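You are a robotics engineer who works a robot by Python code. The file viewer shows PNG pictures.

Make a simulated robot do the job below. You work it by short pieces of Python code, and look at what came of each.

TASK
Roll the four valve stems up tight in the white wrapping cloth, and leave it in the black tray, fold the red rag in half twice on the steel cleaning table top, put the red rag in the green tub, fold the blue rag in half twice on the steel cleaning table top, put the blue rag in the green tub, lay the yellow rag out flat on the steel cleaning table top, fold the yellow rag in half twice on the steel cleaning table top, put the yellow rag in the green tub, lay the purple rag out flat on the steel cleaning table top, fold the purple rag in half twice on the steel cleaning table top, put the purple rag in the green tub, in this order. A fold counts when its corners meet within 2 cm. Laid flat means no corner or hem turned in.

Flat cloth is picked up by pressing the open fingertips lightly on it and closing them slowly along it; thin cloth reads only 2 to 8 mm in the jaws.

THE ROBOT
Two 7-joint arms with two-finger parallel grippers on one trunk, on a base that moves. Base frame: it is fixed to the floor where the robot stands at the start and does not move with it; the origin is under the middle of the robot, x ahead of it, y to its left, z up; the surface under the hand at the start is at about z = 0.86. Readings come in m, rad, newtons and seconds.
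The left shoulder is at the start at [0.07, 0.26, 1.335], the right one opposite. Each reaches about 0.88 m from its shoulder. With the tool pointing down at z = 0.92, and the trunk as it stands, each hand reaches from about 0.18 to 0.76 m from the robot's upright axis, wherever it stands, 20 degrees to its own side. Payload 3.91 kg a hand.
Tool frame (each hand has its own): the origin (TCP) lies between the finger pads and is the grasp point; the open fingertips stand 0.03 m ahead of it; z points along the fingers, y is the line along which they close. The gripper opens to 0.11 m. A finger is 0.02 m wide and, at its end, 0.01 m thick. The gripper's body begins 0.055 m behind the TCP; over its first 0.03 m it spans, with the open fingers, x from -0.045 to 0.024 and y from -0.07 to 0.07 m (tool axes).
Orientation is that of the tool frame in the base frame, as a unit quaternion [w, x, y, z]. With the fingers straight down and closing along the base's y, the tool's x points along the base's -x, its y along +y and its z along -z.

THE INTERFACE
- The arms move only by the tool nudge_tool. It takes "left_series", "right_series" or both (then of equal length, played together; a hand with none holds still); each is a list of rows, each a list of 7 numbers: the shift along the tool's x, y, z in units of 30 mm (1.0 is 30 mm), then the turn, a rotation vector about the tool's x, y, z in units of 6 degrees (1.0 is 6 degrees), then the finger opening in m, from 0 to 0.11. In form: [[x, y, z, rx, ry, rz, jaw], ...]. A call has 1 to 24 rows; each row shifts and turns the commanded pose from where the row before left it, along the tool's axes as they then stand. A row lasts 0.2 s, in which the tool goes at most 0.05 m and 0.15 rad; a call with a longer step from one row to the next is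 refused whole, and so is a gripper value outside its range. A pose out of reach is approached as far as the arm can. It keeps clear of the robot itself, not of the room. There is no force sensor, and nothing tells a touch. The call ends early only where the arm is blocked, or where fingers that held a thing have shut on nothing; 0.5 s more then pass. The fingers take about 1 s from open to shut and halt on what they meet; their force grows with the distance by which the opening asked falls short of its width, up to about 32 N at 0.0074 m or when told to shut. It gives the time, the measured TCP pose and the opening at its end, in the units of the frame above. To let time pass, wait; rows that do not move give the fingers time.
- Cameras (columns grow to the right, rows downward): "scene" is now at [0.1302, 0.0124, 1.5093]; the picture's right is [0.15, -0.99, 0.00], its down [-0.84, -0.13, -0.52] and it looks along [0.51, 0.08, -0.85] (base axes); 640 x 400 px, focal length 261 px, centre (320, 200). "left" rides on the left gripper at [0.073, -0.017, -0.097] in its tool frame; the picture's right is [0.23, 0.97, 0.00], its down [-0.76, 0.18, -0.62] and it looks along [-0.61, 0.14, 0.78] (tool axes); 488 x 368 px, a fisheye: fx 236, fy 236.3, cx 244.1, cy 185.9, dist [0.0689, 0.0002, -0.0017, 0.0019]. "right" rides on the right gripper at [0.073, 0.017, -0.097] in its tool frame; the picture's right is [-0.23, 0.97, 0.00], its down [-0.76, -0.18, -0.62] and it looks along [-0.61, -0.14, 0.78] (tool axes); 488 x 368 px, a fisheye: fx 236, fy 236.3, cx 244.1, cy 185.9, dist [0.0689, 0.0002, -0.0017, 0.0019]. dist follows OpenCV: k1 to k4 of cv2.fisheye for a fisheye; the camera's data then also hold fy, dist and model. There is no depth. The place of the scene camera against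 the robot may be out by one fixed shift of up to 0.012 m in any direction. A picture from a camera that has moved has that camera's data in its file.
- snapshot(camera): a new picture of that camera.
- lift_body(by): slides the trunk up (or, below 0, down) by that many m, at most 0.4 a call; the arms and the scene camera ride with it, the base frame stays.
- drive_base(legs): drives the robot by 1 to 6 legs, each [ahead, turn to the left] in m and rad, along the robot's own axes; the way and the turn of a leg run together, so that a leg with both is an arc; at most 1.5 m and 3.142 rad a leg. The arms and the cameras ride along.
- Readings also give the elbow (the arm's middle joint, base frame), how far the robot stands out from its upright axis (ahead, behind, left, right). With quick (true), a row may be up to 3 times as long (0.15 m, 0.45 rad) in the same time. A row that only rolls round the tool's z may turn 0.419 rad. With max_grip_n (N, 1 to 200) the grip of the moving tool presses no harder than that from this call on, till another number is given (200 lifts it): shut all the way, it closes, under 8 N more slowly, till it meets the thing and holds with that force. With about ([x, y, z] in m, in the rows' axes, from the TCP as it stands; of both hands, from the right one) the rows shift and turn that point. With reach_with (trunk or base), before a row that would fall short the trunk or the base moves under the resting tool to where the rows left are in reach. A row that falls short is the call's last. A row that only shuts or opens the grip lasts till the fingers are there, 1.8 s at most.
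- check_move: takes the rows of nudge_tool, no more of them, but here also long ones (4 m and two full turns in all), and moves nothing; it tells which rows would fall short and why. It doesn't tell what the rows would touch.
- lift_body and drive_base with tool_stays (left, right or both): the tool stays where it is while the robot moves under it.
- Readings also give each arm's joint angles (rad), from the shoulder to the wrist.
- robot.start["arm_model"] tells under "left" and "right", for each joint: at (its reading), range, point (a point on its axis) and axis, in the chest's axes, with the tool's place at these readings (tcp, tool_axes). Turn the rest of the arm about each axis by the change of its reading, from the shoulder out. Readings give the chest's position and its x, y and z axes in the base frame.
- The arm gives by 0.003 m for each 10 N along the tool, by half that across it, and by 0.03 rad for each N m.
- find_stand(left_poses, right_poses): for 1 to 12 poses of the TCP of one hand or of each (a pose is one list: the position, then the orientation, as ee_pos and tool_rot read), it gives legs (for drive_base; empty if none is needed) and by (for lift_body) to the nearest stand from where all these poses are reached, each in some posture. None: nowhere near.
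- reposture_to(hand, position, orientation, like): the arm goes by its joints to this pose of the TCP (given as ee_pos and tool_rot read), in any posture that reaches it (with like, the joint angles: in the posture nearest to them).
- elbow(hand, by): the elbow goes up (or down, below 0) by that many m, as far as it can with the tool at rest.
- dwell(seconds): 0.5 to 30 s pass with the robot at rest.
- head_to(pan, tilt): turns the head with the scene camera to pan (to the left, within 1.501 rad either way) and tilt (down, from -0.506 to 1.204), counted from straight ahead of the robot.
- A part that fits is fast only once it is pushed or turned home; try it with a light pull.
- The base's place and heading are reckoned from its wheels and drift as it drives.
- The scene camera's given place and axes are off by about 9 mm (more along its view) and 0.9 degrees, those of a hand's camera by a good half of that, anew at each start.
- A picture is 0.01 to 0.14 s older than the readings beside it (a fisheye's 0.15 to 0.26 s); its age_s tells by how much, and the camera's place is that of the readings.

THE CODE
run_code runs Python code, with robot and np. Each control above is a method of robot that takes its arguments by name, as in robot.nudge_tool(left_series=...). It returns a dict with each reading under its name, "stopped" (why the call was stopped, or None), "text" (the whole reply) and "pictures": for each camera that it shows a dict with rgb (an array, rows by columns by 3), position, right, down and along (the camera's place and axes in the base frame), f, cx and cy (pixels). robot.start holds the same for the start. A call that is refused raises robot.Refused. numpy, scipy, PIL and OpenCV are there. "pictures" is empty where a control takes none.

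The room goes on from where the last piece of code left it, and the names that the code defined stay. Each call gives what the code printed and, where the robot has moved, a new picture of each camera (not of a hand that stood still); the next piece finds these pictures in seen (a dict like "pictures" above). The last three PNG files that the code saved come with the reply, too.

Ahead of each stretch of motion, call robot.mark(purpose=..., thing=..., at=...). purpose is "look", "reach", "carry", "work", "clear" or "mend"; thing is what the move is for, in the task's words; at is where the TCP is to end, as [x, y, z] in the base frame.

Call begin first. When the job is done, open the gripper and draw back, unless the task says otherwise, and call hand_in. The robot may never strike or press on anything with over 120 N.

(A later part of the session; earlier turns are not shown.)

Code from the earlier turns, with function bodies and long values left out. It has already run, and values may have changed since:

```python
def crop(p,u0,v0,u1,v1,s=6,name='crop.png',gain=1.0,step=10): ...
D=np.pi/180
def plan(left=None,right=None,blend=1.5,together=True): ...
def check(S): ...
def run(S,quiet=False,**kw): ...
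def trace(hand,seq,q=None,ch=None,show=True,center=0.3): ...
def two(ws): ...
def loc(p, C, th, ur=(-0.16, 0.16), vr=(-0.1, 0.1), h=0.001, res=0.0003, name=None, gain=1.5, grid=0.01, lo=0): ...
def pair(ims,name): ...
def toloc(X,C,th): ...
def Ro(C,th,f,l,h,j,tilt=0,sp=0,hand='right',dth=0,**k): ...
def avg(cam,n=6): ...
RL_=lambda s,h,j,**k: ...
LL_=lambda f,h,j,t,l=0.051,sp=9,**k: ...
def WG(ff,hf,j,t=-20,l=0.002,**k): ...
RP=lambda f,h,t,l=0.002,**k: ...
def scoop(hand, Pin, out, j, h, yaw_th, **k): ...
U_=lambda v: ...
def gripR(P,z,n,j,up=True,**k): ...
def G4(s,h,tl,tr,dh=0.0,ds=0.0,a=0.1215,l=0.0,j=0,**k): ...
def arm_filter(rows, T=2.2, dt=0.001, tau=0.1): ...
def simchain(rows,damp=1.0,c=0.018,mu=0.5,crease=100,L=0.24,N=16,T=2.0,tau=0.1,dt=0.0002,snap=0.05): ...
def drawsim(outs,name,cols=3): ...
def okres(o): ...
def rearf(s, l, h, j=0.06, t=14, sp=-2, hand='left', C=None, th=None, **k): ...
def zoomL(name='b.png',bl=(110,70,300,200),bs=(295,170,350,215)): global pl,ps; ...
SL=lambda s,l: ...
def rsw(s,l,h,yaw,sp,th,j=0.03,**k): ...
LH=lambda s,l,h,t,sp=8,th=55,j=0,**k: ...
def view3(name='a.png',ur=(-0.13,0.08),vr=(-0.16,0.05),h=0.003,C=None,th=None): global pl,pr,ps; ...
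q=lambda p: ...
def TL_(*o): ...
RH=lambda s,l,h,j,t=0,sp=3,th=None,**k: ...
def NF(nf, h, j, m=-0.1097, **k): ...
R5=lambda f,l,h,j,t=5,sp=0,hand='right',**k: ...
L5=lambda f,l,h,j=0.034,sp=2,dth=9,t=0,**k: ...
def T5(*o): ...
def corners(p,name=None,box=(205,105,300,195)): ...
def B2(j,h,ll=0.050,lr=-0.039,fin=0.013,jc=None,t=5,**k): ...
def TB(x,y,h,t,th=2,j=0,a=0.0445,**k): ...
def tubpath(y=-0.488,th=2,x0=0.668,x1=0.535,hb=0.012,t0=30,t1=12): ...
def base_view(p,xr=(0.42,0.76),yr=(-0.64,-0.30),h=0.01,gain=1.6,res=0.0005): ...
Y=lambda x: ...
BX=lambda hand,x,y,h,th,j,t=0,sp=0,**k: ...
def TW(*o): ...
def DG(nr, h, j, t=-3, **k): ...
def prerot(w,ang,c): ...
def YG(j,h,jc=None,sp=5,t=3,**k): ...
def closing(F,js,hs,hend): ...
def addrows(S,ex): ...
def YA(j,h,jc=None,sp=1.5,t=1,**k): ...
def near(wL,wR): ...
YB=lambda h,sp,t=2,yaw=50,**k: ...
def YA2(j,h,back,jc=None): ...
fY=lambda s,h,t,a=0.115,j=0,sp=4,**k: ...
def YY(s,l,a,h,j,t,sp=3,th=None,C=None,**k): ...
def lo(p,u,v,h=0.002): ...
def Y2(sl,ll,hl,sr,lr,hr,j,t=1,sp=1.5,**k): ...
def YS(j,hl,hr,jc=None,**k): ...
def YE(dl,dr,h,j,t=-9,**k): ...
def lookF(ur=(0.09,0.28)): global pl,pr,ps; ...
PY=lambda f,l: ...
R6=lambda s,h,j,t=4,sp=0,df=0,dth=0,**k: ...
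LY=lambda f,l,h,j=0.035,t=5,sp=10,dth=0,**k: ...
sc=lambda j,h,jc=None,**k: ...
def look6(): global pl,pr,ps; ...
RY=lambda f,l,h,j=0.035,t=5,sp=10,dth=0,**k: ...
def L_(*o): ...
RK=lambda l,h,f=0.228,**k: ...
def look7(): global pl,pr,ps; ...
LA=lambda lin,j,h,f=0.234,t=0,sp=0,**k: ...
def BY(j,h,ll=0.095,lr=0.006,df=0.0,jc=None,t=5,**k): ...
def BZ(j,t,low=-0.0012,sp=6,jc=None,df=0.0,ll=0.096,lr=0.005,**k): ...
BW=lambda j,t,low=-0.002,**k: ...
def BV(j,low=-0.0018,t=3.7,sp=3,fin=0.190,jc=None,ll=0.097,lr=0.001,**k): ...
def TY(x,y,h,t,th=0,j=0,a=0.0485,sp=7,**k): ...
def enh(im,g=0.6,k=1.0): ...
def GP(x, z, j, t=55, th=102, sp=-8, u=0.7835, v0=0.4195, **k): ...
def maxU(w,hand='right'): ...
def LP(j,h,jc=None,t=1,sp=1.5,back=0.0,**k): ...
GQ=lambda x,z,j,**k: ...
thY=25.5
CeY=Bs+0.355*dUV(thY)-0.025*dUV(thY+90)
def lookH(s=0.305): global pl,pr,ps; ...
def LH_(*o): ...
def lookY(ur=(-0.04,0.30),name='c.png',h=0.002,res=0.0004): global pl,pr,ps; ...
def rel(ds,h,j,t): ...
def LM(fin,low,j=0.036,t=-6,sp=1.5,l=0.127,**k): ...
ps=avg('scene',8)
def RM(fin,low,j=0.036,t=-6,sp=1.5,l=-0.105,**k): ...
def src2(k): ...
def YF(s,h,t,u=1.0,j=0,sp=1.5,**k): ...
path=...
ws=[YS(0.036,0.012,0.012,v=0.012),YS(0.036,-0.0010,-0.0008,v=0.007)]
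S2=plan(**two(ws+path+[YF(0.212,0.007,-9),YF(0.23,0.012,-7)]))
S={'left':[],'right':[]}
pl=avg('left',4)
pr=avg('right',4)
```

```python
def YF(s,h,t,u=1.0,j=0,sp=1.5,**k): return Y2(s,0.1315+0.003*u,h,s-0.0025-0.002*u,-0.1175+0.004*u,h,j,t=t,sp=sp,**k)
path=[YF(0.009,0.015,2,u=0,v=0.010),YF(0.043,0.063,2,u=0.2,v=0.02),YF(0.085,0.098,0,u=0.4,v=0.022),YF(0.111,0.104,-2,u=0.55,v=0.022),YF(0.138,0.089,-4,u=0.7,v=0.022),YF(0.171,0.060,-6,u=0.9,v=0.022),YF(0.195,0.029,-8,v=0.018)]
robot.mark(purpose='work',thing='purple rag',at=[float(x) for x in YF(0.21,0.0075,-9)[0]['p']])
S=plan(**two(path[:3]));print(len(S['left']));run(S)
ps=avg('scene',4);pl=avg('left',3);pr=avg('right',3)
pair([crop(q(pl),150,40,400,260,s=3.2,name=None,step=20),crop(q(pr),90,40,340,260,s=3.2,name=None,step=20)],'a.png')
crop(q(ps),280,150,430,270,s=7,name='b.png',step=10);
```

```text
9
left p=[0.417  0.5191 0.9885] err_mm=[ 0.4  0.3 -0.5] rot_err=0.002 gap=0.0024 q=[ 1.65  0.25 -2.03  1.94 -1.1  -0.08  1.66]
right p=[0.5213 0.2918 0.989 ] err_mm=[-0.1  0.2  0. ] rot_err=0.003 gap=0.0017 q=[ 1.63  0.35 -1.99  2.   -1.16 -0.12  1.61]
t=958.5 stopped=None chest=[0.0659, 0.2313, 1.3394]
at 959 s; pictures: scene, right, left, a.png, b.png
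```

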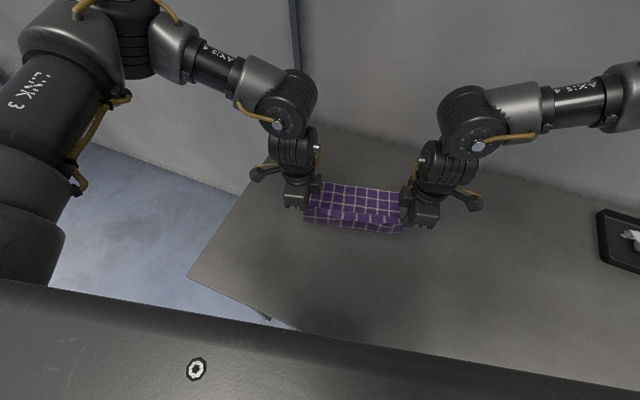

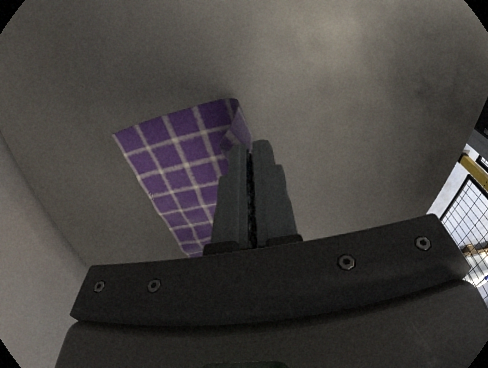

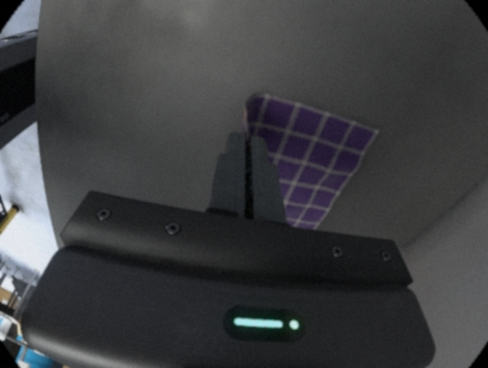

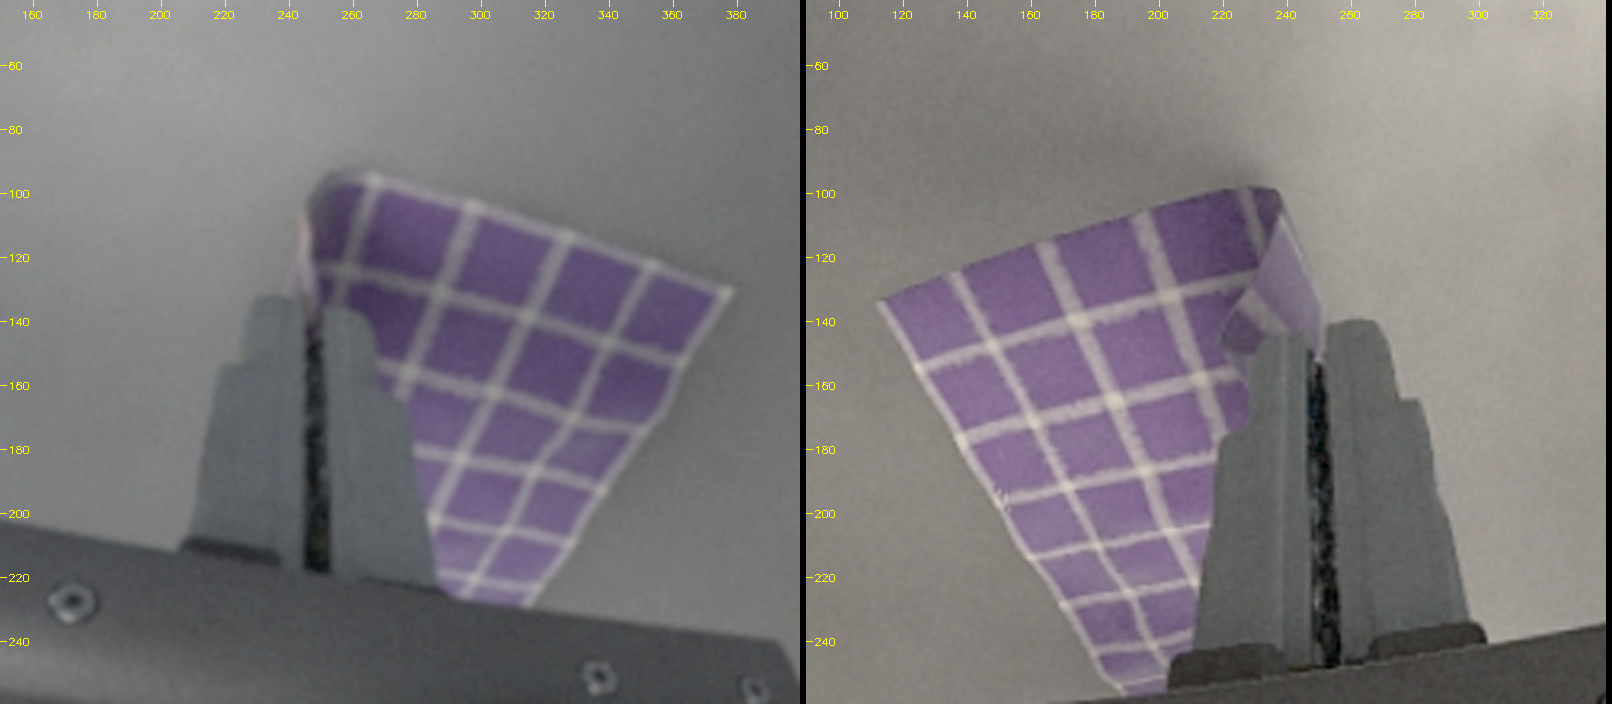

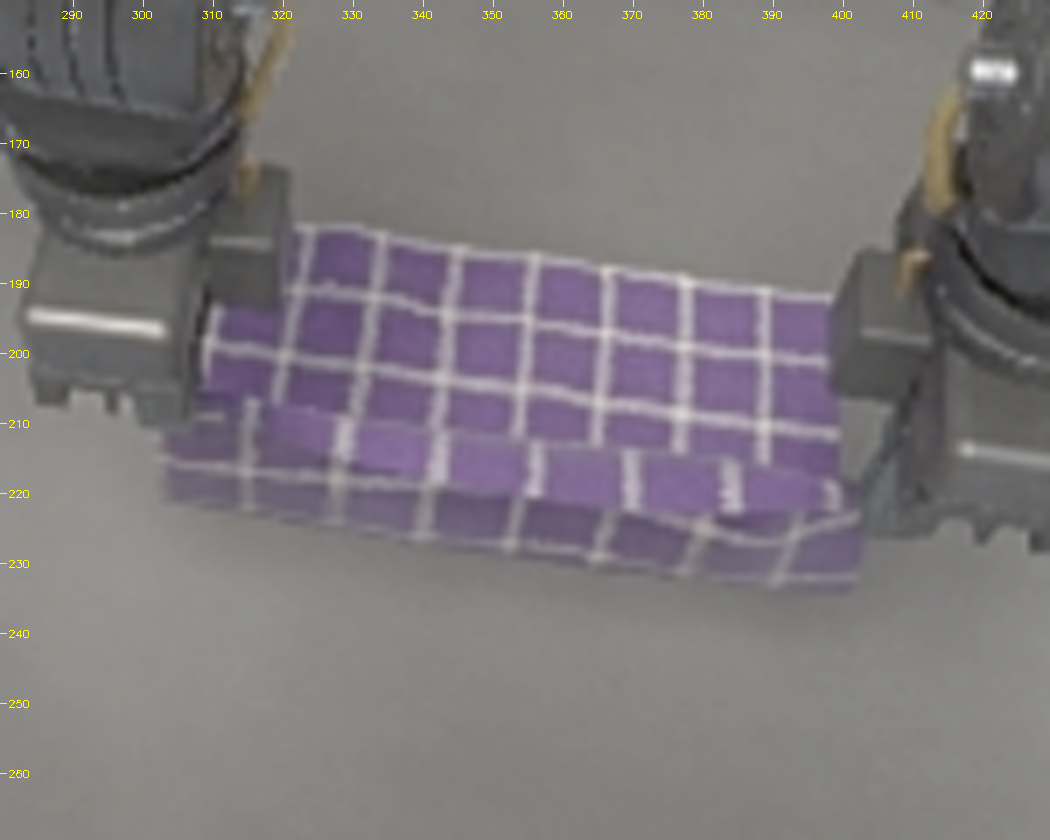

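```python
S=plan(**two(path[3:]));print(len(S['left']));run(S)
lookF(ur=(0.08,0.27))
pair([crop(q(pl),130,60,340,250,s=3.8,name=None,step=20),crop(q(pr),160,60,370,250,s=3.8,name=None,step=20)],'a.png')
```

```text
9
left p=[0.5188 0.5692 0.9194] err_mm=[-0.1 -0.4 -0.3] rot_err=0.005 gap=0.0024 q=[ 1.51  0.09 -2.13  1.19 -1.05  0.28  1.15]
right p=[0.6219 0.3429 0.9194] err_mm=[-0.4  0.5 -0.3] rot_err=0.007 gap=0.0017 q=[ 1.49  0.18 -2.07  1.25 -1.1   0.21  1.1 ]
t=960.7 stopped=None chest=[0.0661, 0.2315, 1.3394]
at 961 s; pictures: scene, right, left, c.png, d.png, a.png
```

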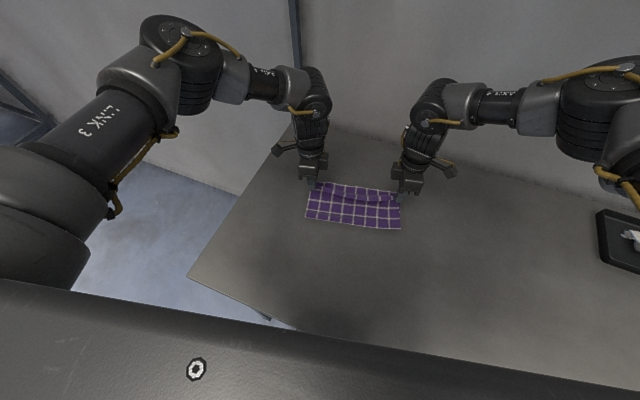

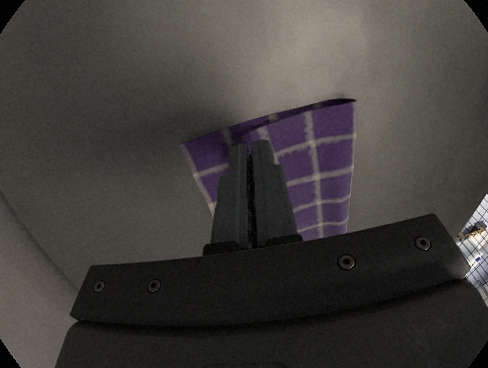

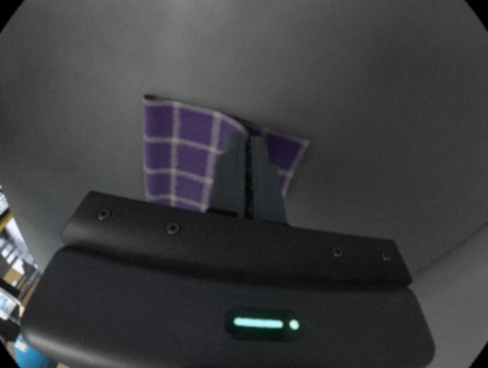

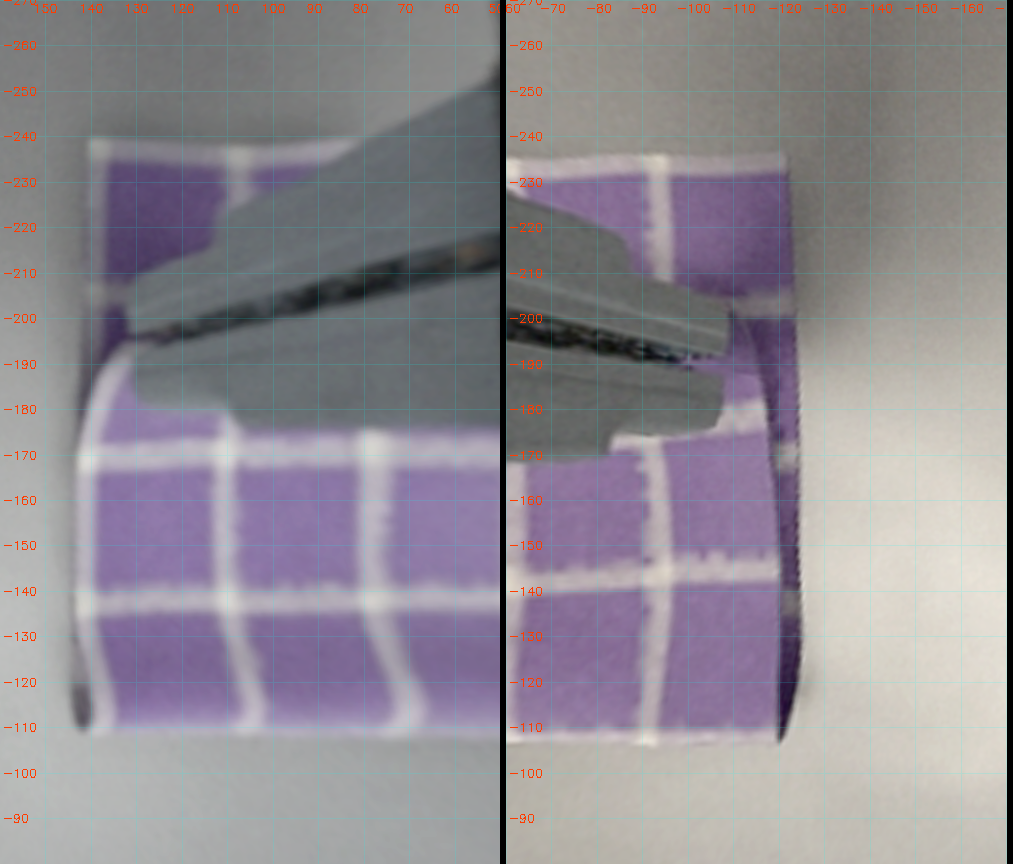

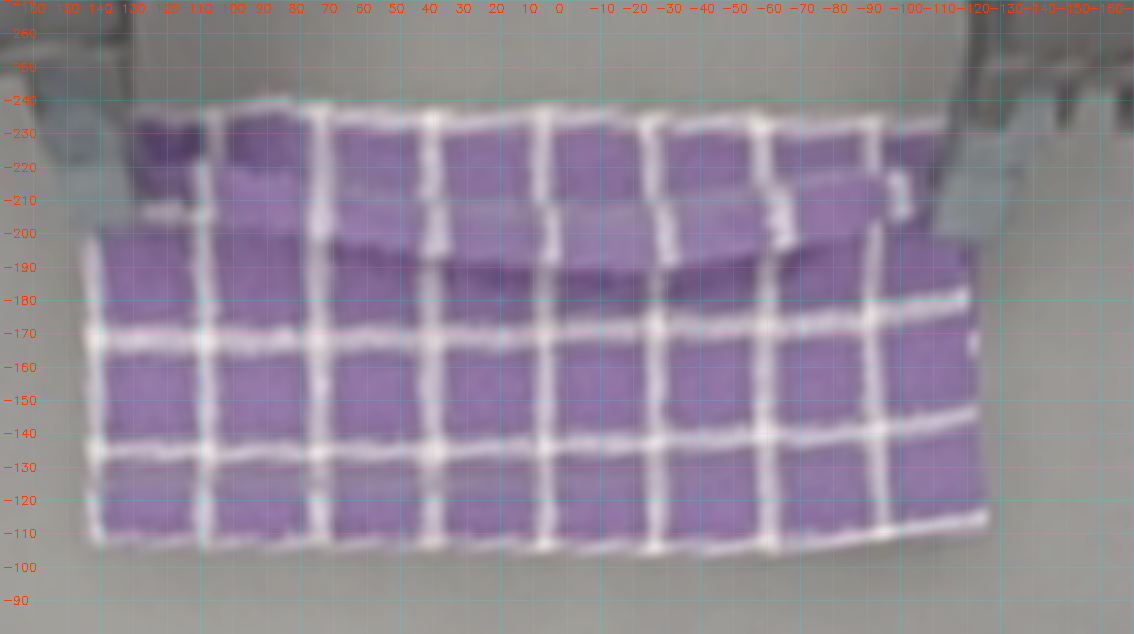

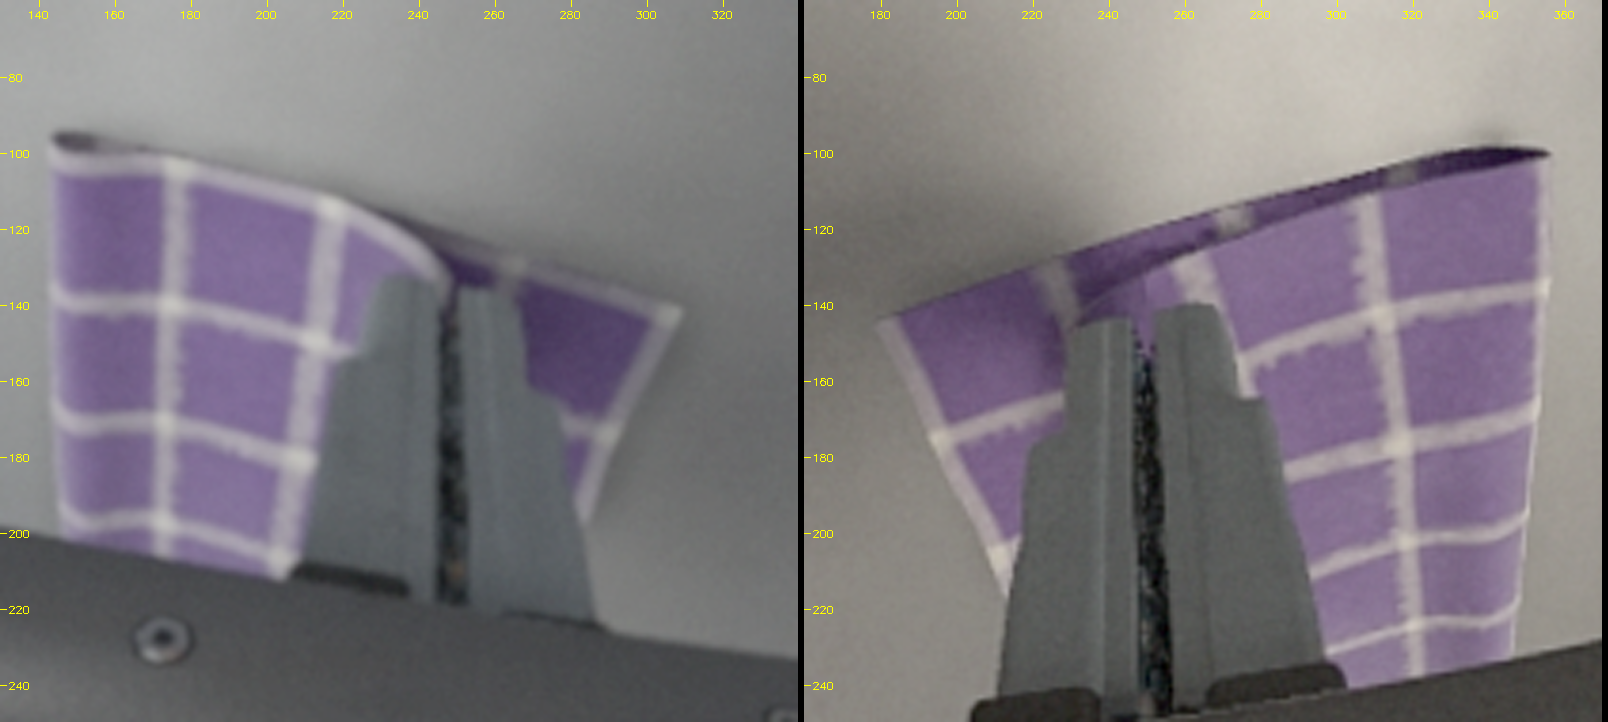

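```python
def YE(dl,dr,h,j,t=-10,**k): return Y2(0.208+dl,0.134,h,0.209+dr,-0.1135,h,j,t=t,sp=1.5,**k)
ws=[YE(-0.004,-0.005,0.016,0,t=-9,v=0.012),YE(0,0,0.008,0,v=0.007)]
S=plan(**two(ws))
addrows(S,[YE(0.003,0.003,0.0085,0.008),YE(0.008,0.008,0.0095,0.018),YE(0.013,0.013,0.011,0.027,t=-9),YE(0.018,0.018,0.016,0.031,t=-6),YE(0.020,0.020,0.030,0.032,t=-3),YE(0.014,0.014,0.045,0.034,t=0)])
print(len(S['left']),check(S))
for h in S:
    t_=trace(h,S[h],show=False);print(h,t_[:,:7].min(0).round(2),t_[:,:7].max(0).round(2),t_[:,7:].max(0).round(3))
robot.mark(purpose='work',thing='purple rag',at=[float(x) for x in ws[-1][0]['p']])
run(S)
lookF(ur=(0.08,0.27))
pair([crop(q(pl),130,60,340,250,s=3.8,name=None,step=20),crop(q(pr),160,60,370,250,s=3.8,name=None,step=20)],'a.png')
```

```text
11 every row is in reach
left [ 1.43  0.   -2.14  0.9  -1.11  0.08  0.97] [ 1.5   0.14 -2.    1.23 -1.1   0.39  1.12] [0.151 0.   ]
right [ 1.44  0.08 -2.12  0.96 -1.11  0.07  0.94] [ 1.5   0.22 -2.    1.28 -1.1   0.35  1.1 ] [0.146 0.   ]
left p=[0.5407 0.5788 0.9361] err_mm=[ 1.  -0.2  0.1] rot_err=0.002 gap=0.0337 q=[ 1.57  0.12 -2.13  1.27 -1.    0.16  1.2 ]
right p=[0.6475 0.354  0.9357] err_mm=[-0.4 -0.6 -0.3] rot_err=0.000 gap=0.0340 q=[ 1.55  0.21 -2.08  1.31 -1.04  0.11  1.14]
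t=964.1 stopped=None chest=[0.0663, 0.2315, 1.3356]
at 964 s; pictures: scene, right, left, c.png, d.png, a.png
```

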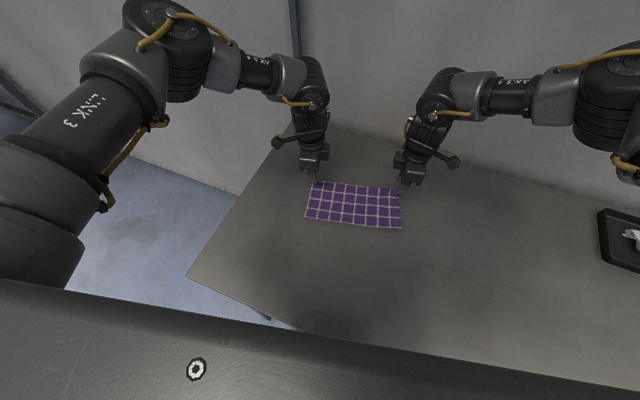

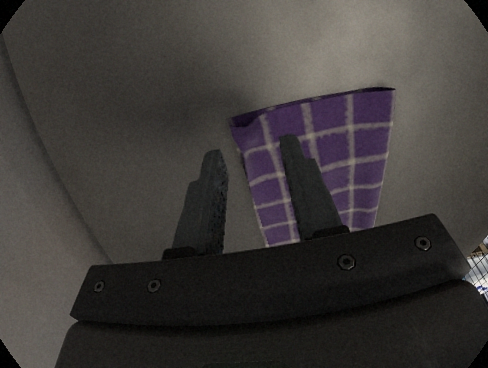

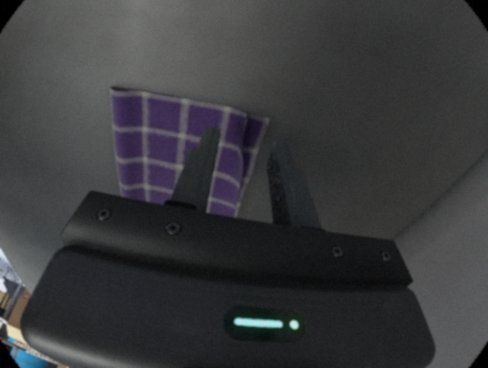

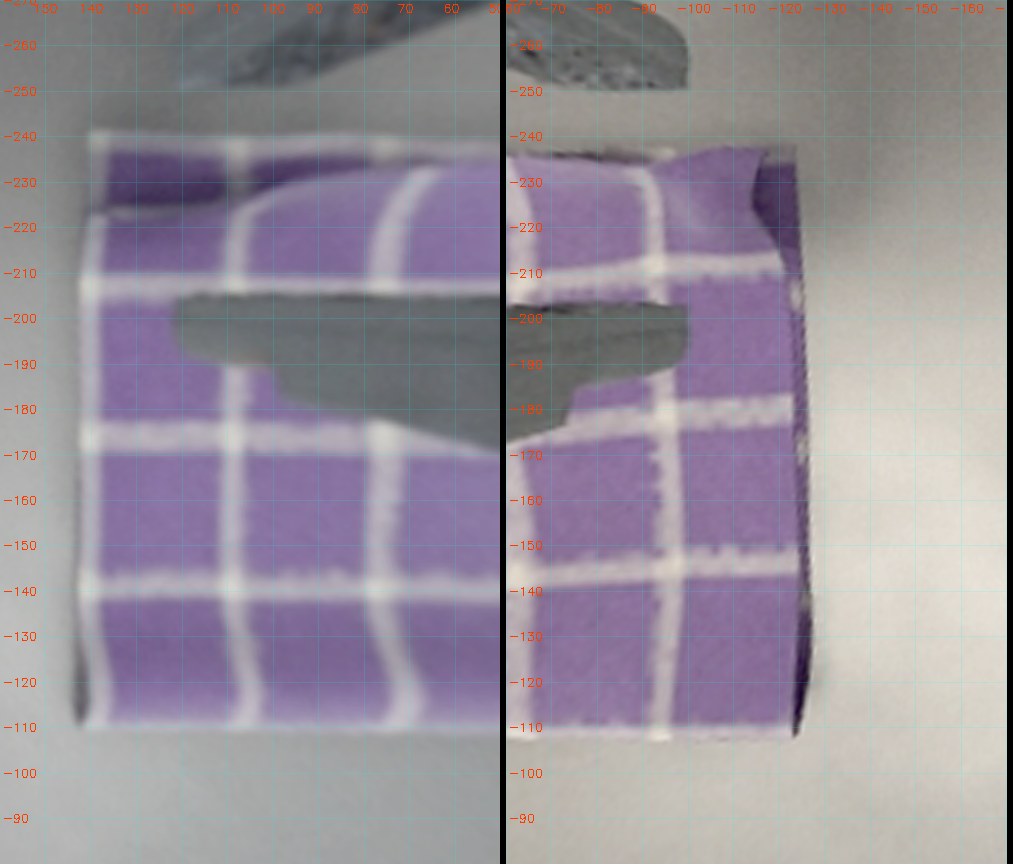

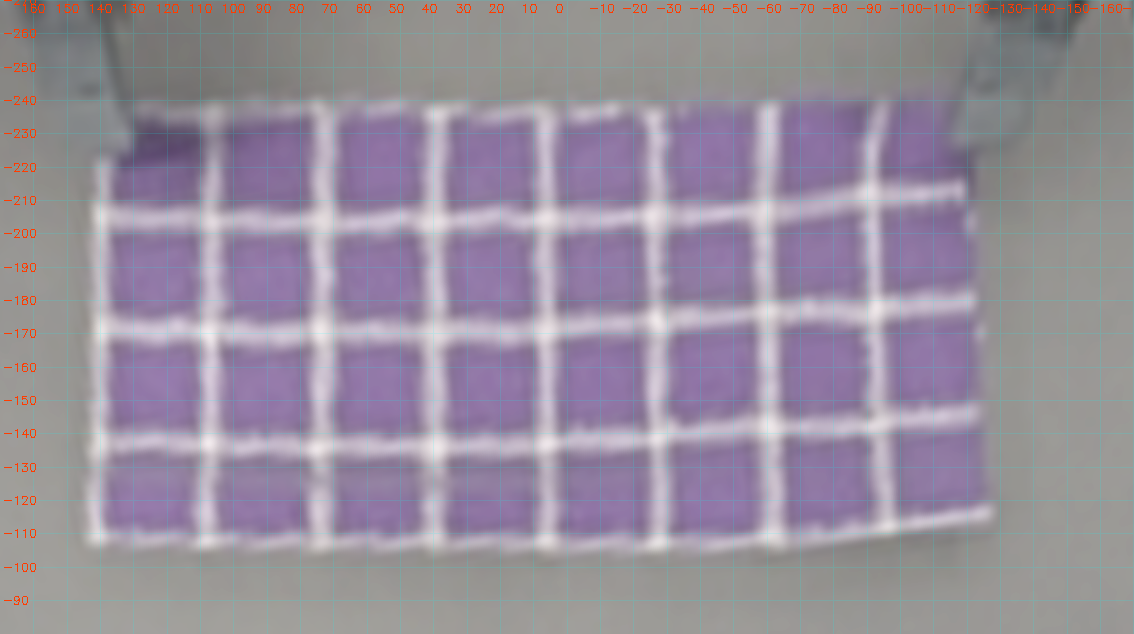

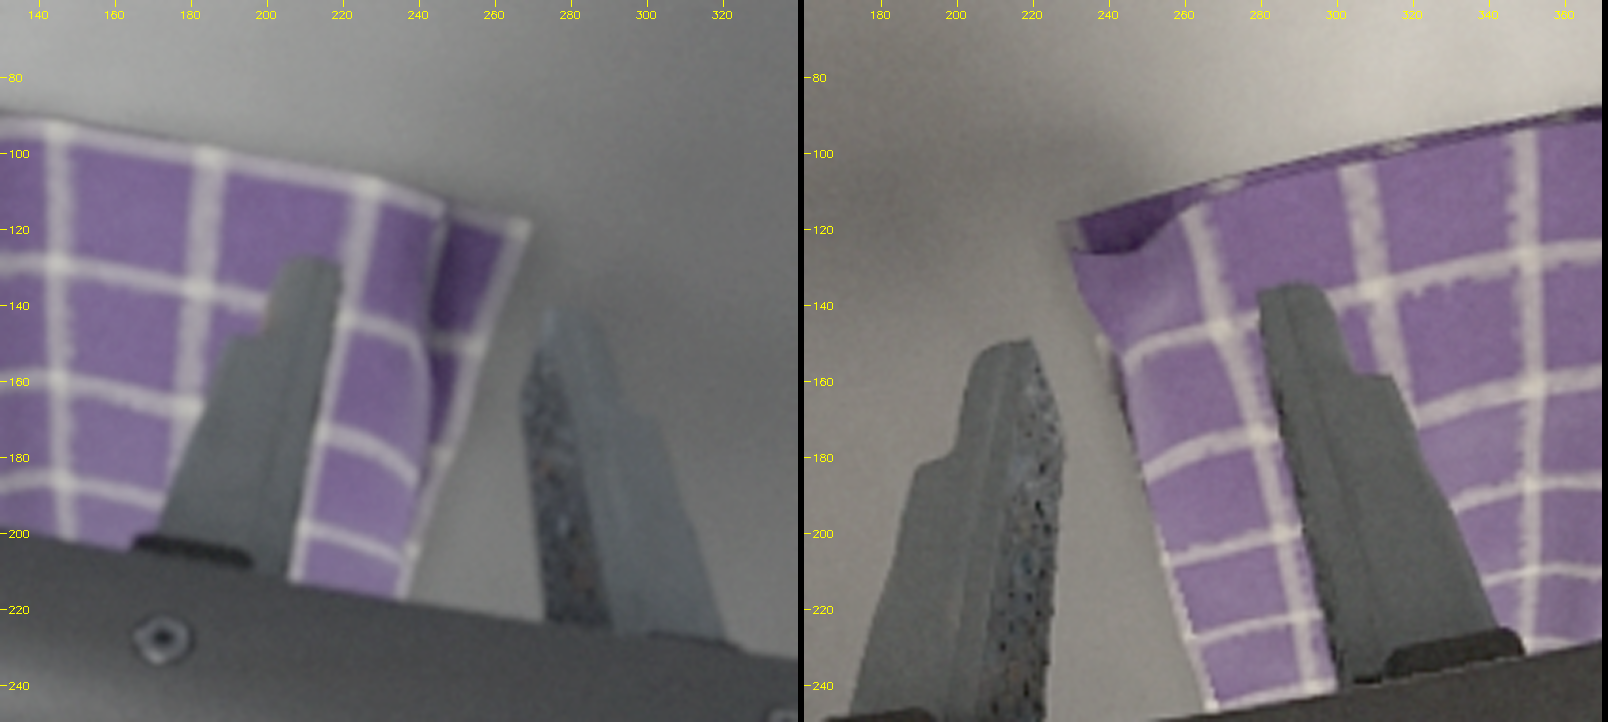

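```python
pl=avg('left',16);ps=avg('scene',12);pr=avg('right',10)
pair([crop(q(pl),215,95,280,195,s=9,name=None,gain=1.3),crop(q(pr),215,95,280,195,s=9,name=None,gain=1.2)],'a.png')
pair([crop(q(ps),305,172,340,198,s=22,name=None,gain=1.2,step=5),crop(q(ps),378,178,408,204,s=22,name=None,gain=1.2,step=5)],'b.png')
print(toloc(pl['position'],CeY,thY),toloc(ps['position'],CeY,thY),toloc(pr['position'],CeY,thY))
```

```text
[0.2067 0.2112 0.177 ] [-0.2264  0.0393  0.6521] [ 0.2096 -0.19    0.1639]
at 964 s; pictures: a.png, b.png
```

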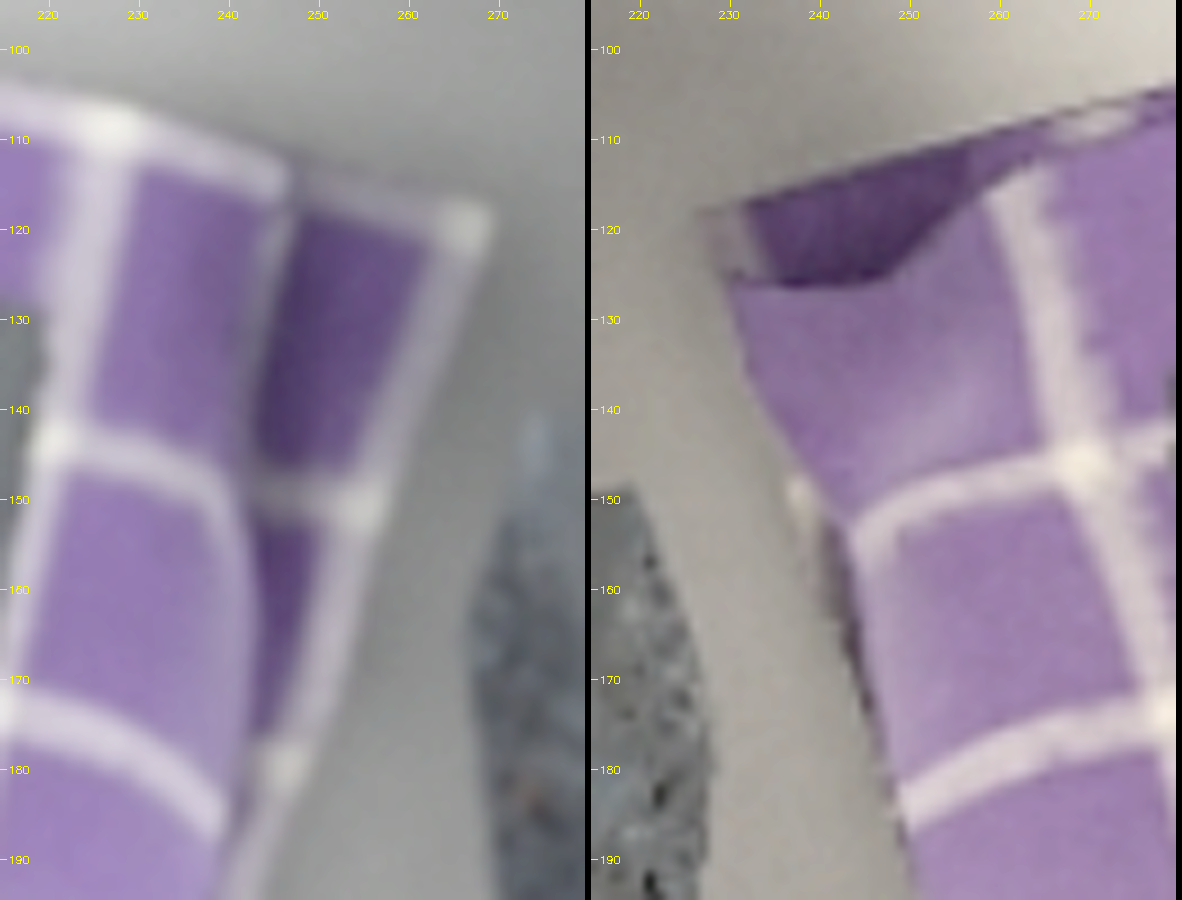

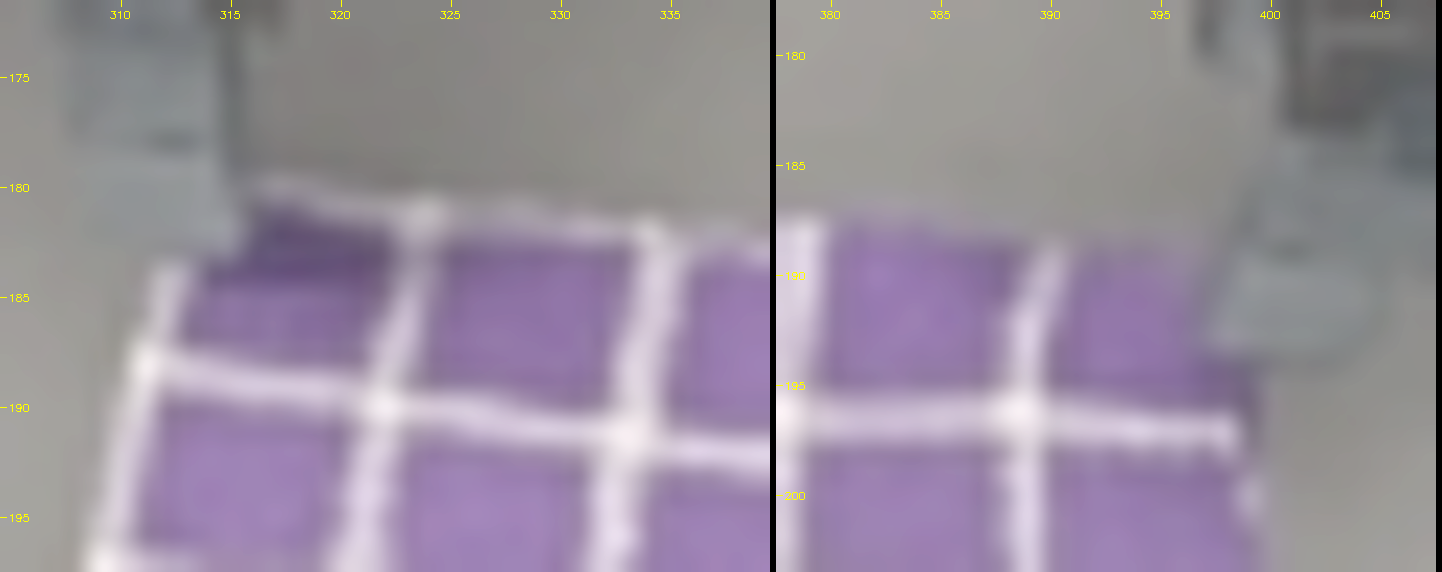

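```python
def NB(hand,fin,low,l,j=0.034,t=4,sp=1.5,**k):
    h=low+(j/2+0.007)*abs(np.sin(t*D))+0.01*np.sin(sp*D)
    return Ro(CeY,thY,fin+j/2,l,h,j,tilt=t,sp=sp,hand=hand,**k)
L=lambda fin,low,**k:NB('left',fin,low,0.129,**k);Rr=lambda fin,low,**k:NB('right',fin,low,-0.113,**k)
g=[(L(0.207,0.030,t=2),Rr(0.212,0.034,t=2)),(L(0.210,0.016),Rr(0.220,0.025)),(L(0.216,0.009),Rr(0.227,0.018)),(L(0.223,0.0075),Rr(0.232,0.012)),(L(0.230,0.0065),Rr(0.235,0.007)),
   (L(0.236,0.004),Rr(0.2365,0.0035)),(L(0.238,0.0012),Rr(0.237,0.0012)),(L(0.238,0.0012),Rr(0.237,0.0012)),(L(0.238,0.007),Rr(0.237,0.007)),(L(0.234,0.022,t=3),Rr(0.232,0.022,t=3)),(L(0.220,0.042,t=2),Rr(0.216,0.042,t=2))]
S={'left':[],'right':[]};addrows(S,g);print(check(S))
for h in S:
    t_=trace(h,S[h],show=False);print(h,t_[:,:7].min(0).round(2),t_[:,:7].max(0).round(2),t_[:,7:].max(0).round(3))
robot.mark(purpose='work',thing='purple rag',at=[float(x) for x in g[6][0]['p']])
run(S)
lookF(ur=(0.08,0.27))
pair([crop(q(pl),130,60,340,250,s=3.8,name=None,step=20),crop(q(pr),160,60,370,250,s=3.8,name=None,step=20)],'a.png')
```

```text
every row is in reach
left [ 1.36  0.09 -2.01  1.   -1.13 -0.06  0.93] [ 1.48  0.15 -1.88  1.24 -1.08  0.04  1.14] [0.126 0.   ]
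right [ 1.37  0.19 -2.    1.08 -1.12 -0.05  0.92] [ 1.49  0.22 -1.88  1.28 -1.08  0.03  1.1 ] [0.125 0.   ]
left p=[0.5554 0.5805 0.9338] err_mm=[ 0.9  0.  -0.3] rot_err=0.003 gap=0.0337 q=[ 1.56  0.1  -2.14  1.22 -0.98  0.15  1.18]
right p=[0.6558 0.3585 0.9336] err_mm=[ 0.1 -0.4 -0.5] rot_err=0.005 gap=0.0340 q=[ 1.53  0.2  -2.07  1.29 -1.03  0.07  1.13]
t=967.0 stopped=None chest=[0.0669, 0.2315, 1.3373]
at 967 s; pictures: scene, right, left, c.png, d.png, a.png
```

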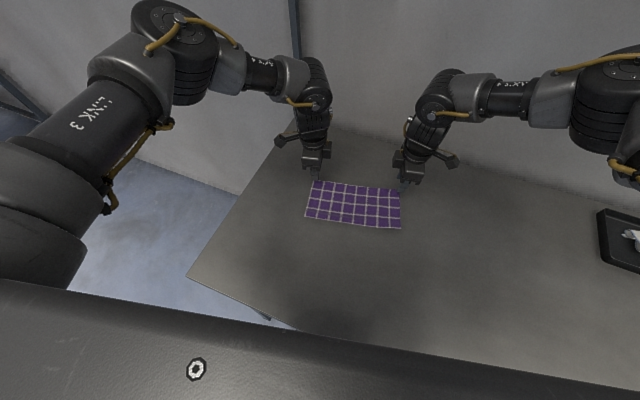

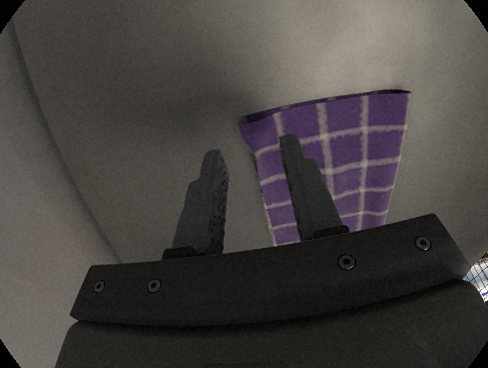

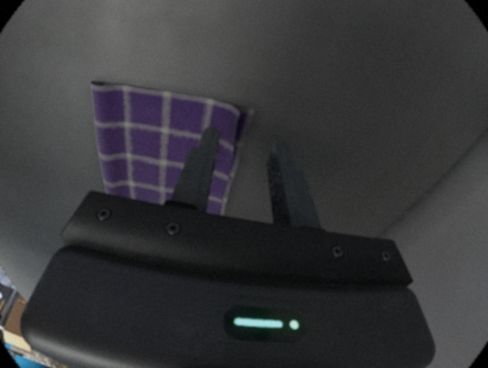

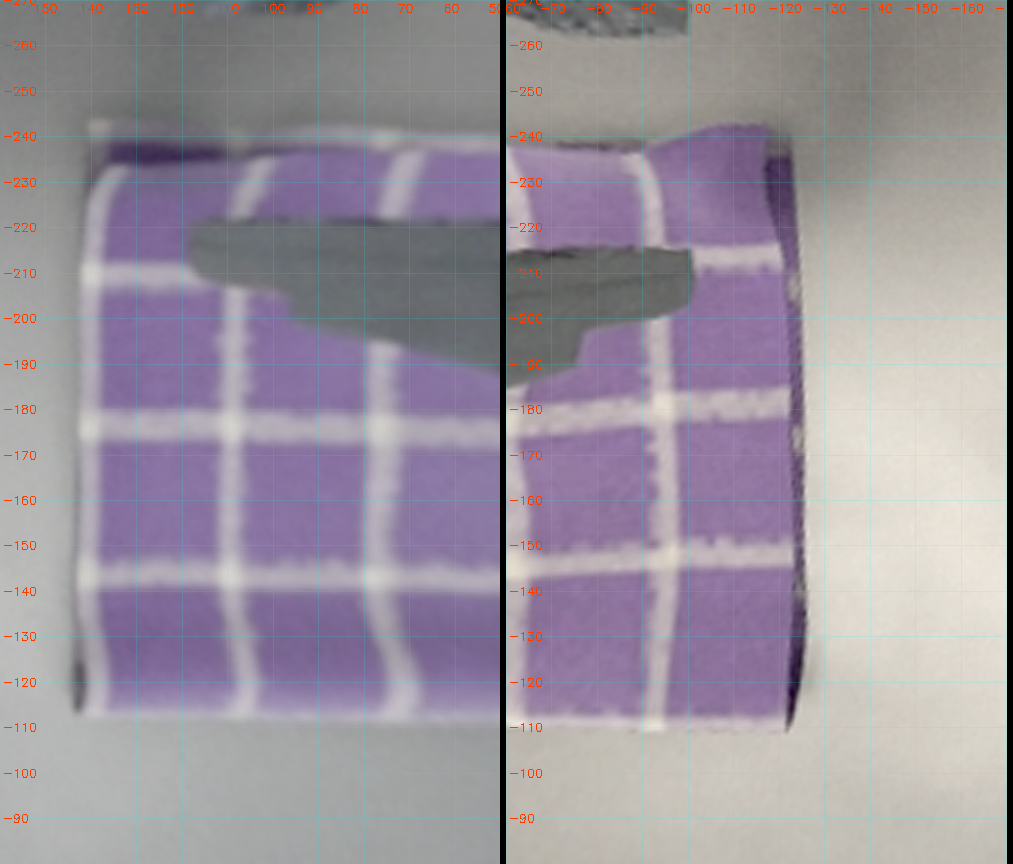

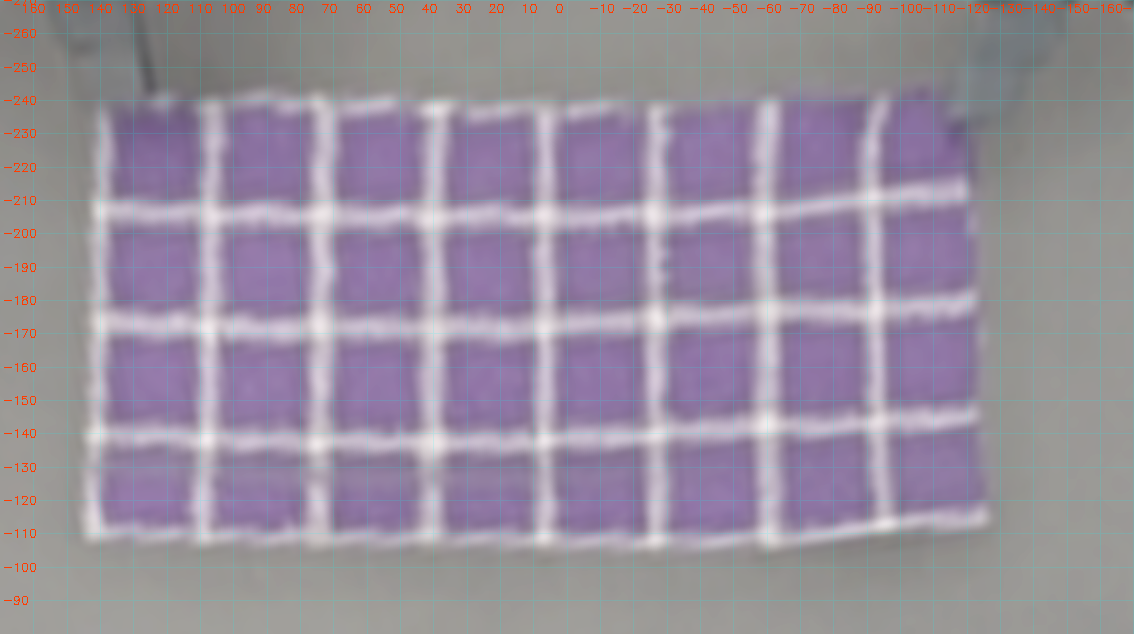

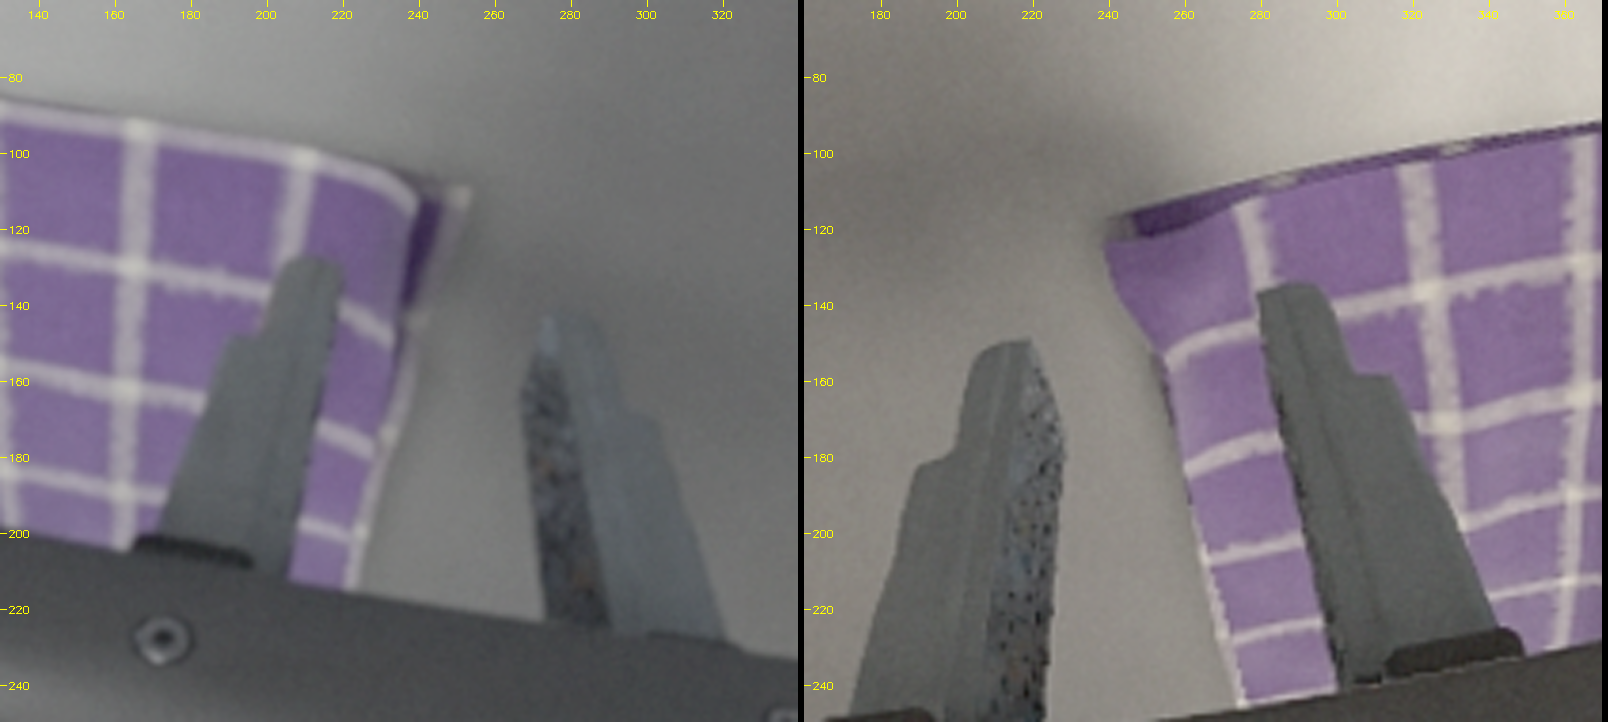

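```python
def AR(fi,low,j=0.026,dr=0.0035,t=0,**k):
    return (Ro(CeY,thY,fi-j/2,0.122,low+0.0002,j,tilt=t,sp=1,hand='left',**k),Ro(CeY,thY,fi+dr-j/2,-0.102,low+0.0002,j,tilt=t,sp=1,hand='right',**k))
g=[AR(0.240,0.034,j=0.030,t=1),AR(0.229,0.024),AR(0.226,0.015),AR(0.228,0.009),AR(0.231,0.0055),AR(0.2335,0.003),AR(0.234,0.0)]
S={'left':[],'right':[]};addrows(S,g);print(check(S))
for h in S:
    t_=trace(h,S[h],show=False);print(h,t_[:,:7].min(0).round(2),t_[:,:7].max(0).round(2),t_[:,7:].max(0).round(3))
robot.mark(purpose='mend',thing='purple rag',at=[float(x) for x in g[-1][0]['p']])
run(S)
pl=avg('left',8);pr=avg('right',6)
pair([crop(q(pl),195,105,305,195,s=7.5,name=None,gain=1.3),crop(q(pr),195,105,305,195,s=7.5,name=None,gain=1.2)],'a.png')
pair([loc(q(pl),CeY,thY,ur=(0.18,0.26),vr=(0.07,0.15),h=0.003,res=0.00012,gain=1.3),loc(q(pr),CeY,thY,ur=(0.18,0.26),vr=(-0.135,-0.055),h=0.003,res=0.00012,gain=1.2)],'c.png')
```

```text
every row is in reach
left [ 1.39  0.09 -2.02  1.1  -1.12  0.02  1.04] [ 1.49  0.11 -1.95  1.2  -1.09  0.07  1.14] [0.122 0.   ]
right [ 1.39  0.16 -2.01  1.14 -1.11  0.01  1.01] [ 1.49  0.18 -1.95  1.24 -1.09  0.05  1.1 ] [0.06 0.  ]
left p=[0.5441 0.5671 0.8929] err_mm=[-0.  -0.4  1.7] rot_err=0.006 gap=0.0258 q=[ 1.47  0.06 -2.16  1.15 -0.96  0.14  1.16]
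right p=[0.6432 0.3656 0.8927] err_mm=[-0.9 -0.3  1.5] rot_err=0.002 gap=0.0258 q=[ 1.45  0.14 -2.09  1.17 -1.01  0.09  1.09]
t=968.7 stopped=None chest=[0.0648, 0.2308, 1.3375]
at 969 s; pictures: scene, right, left, a.png, c.png
```

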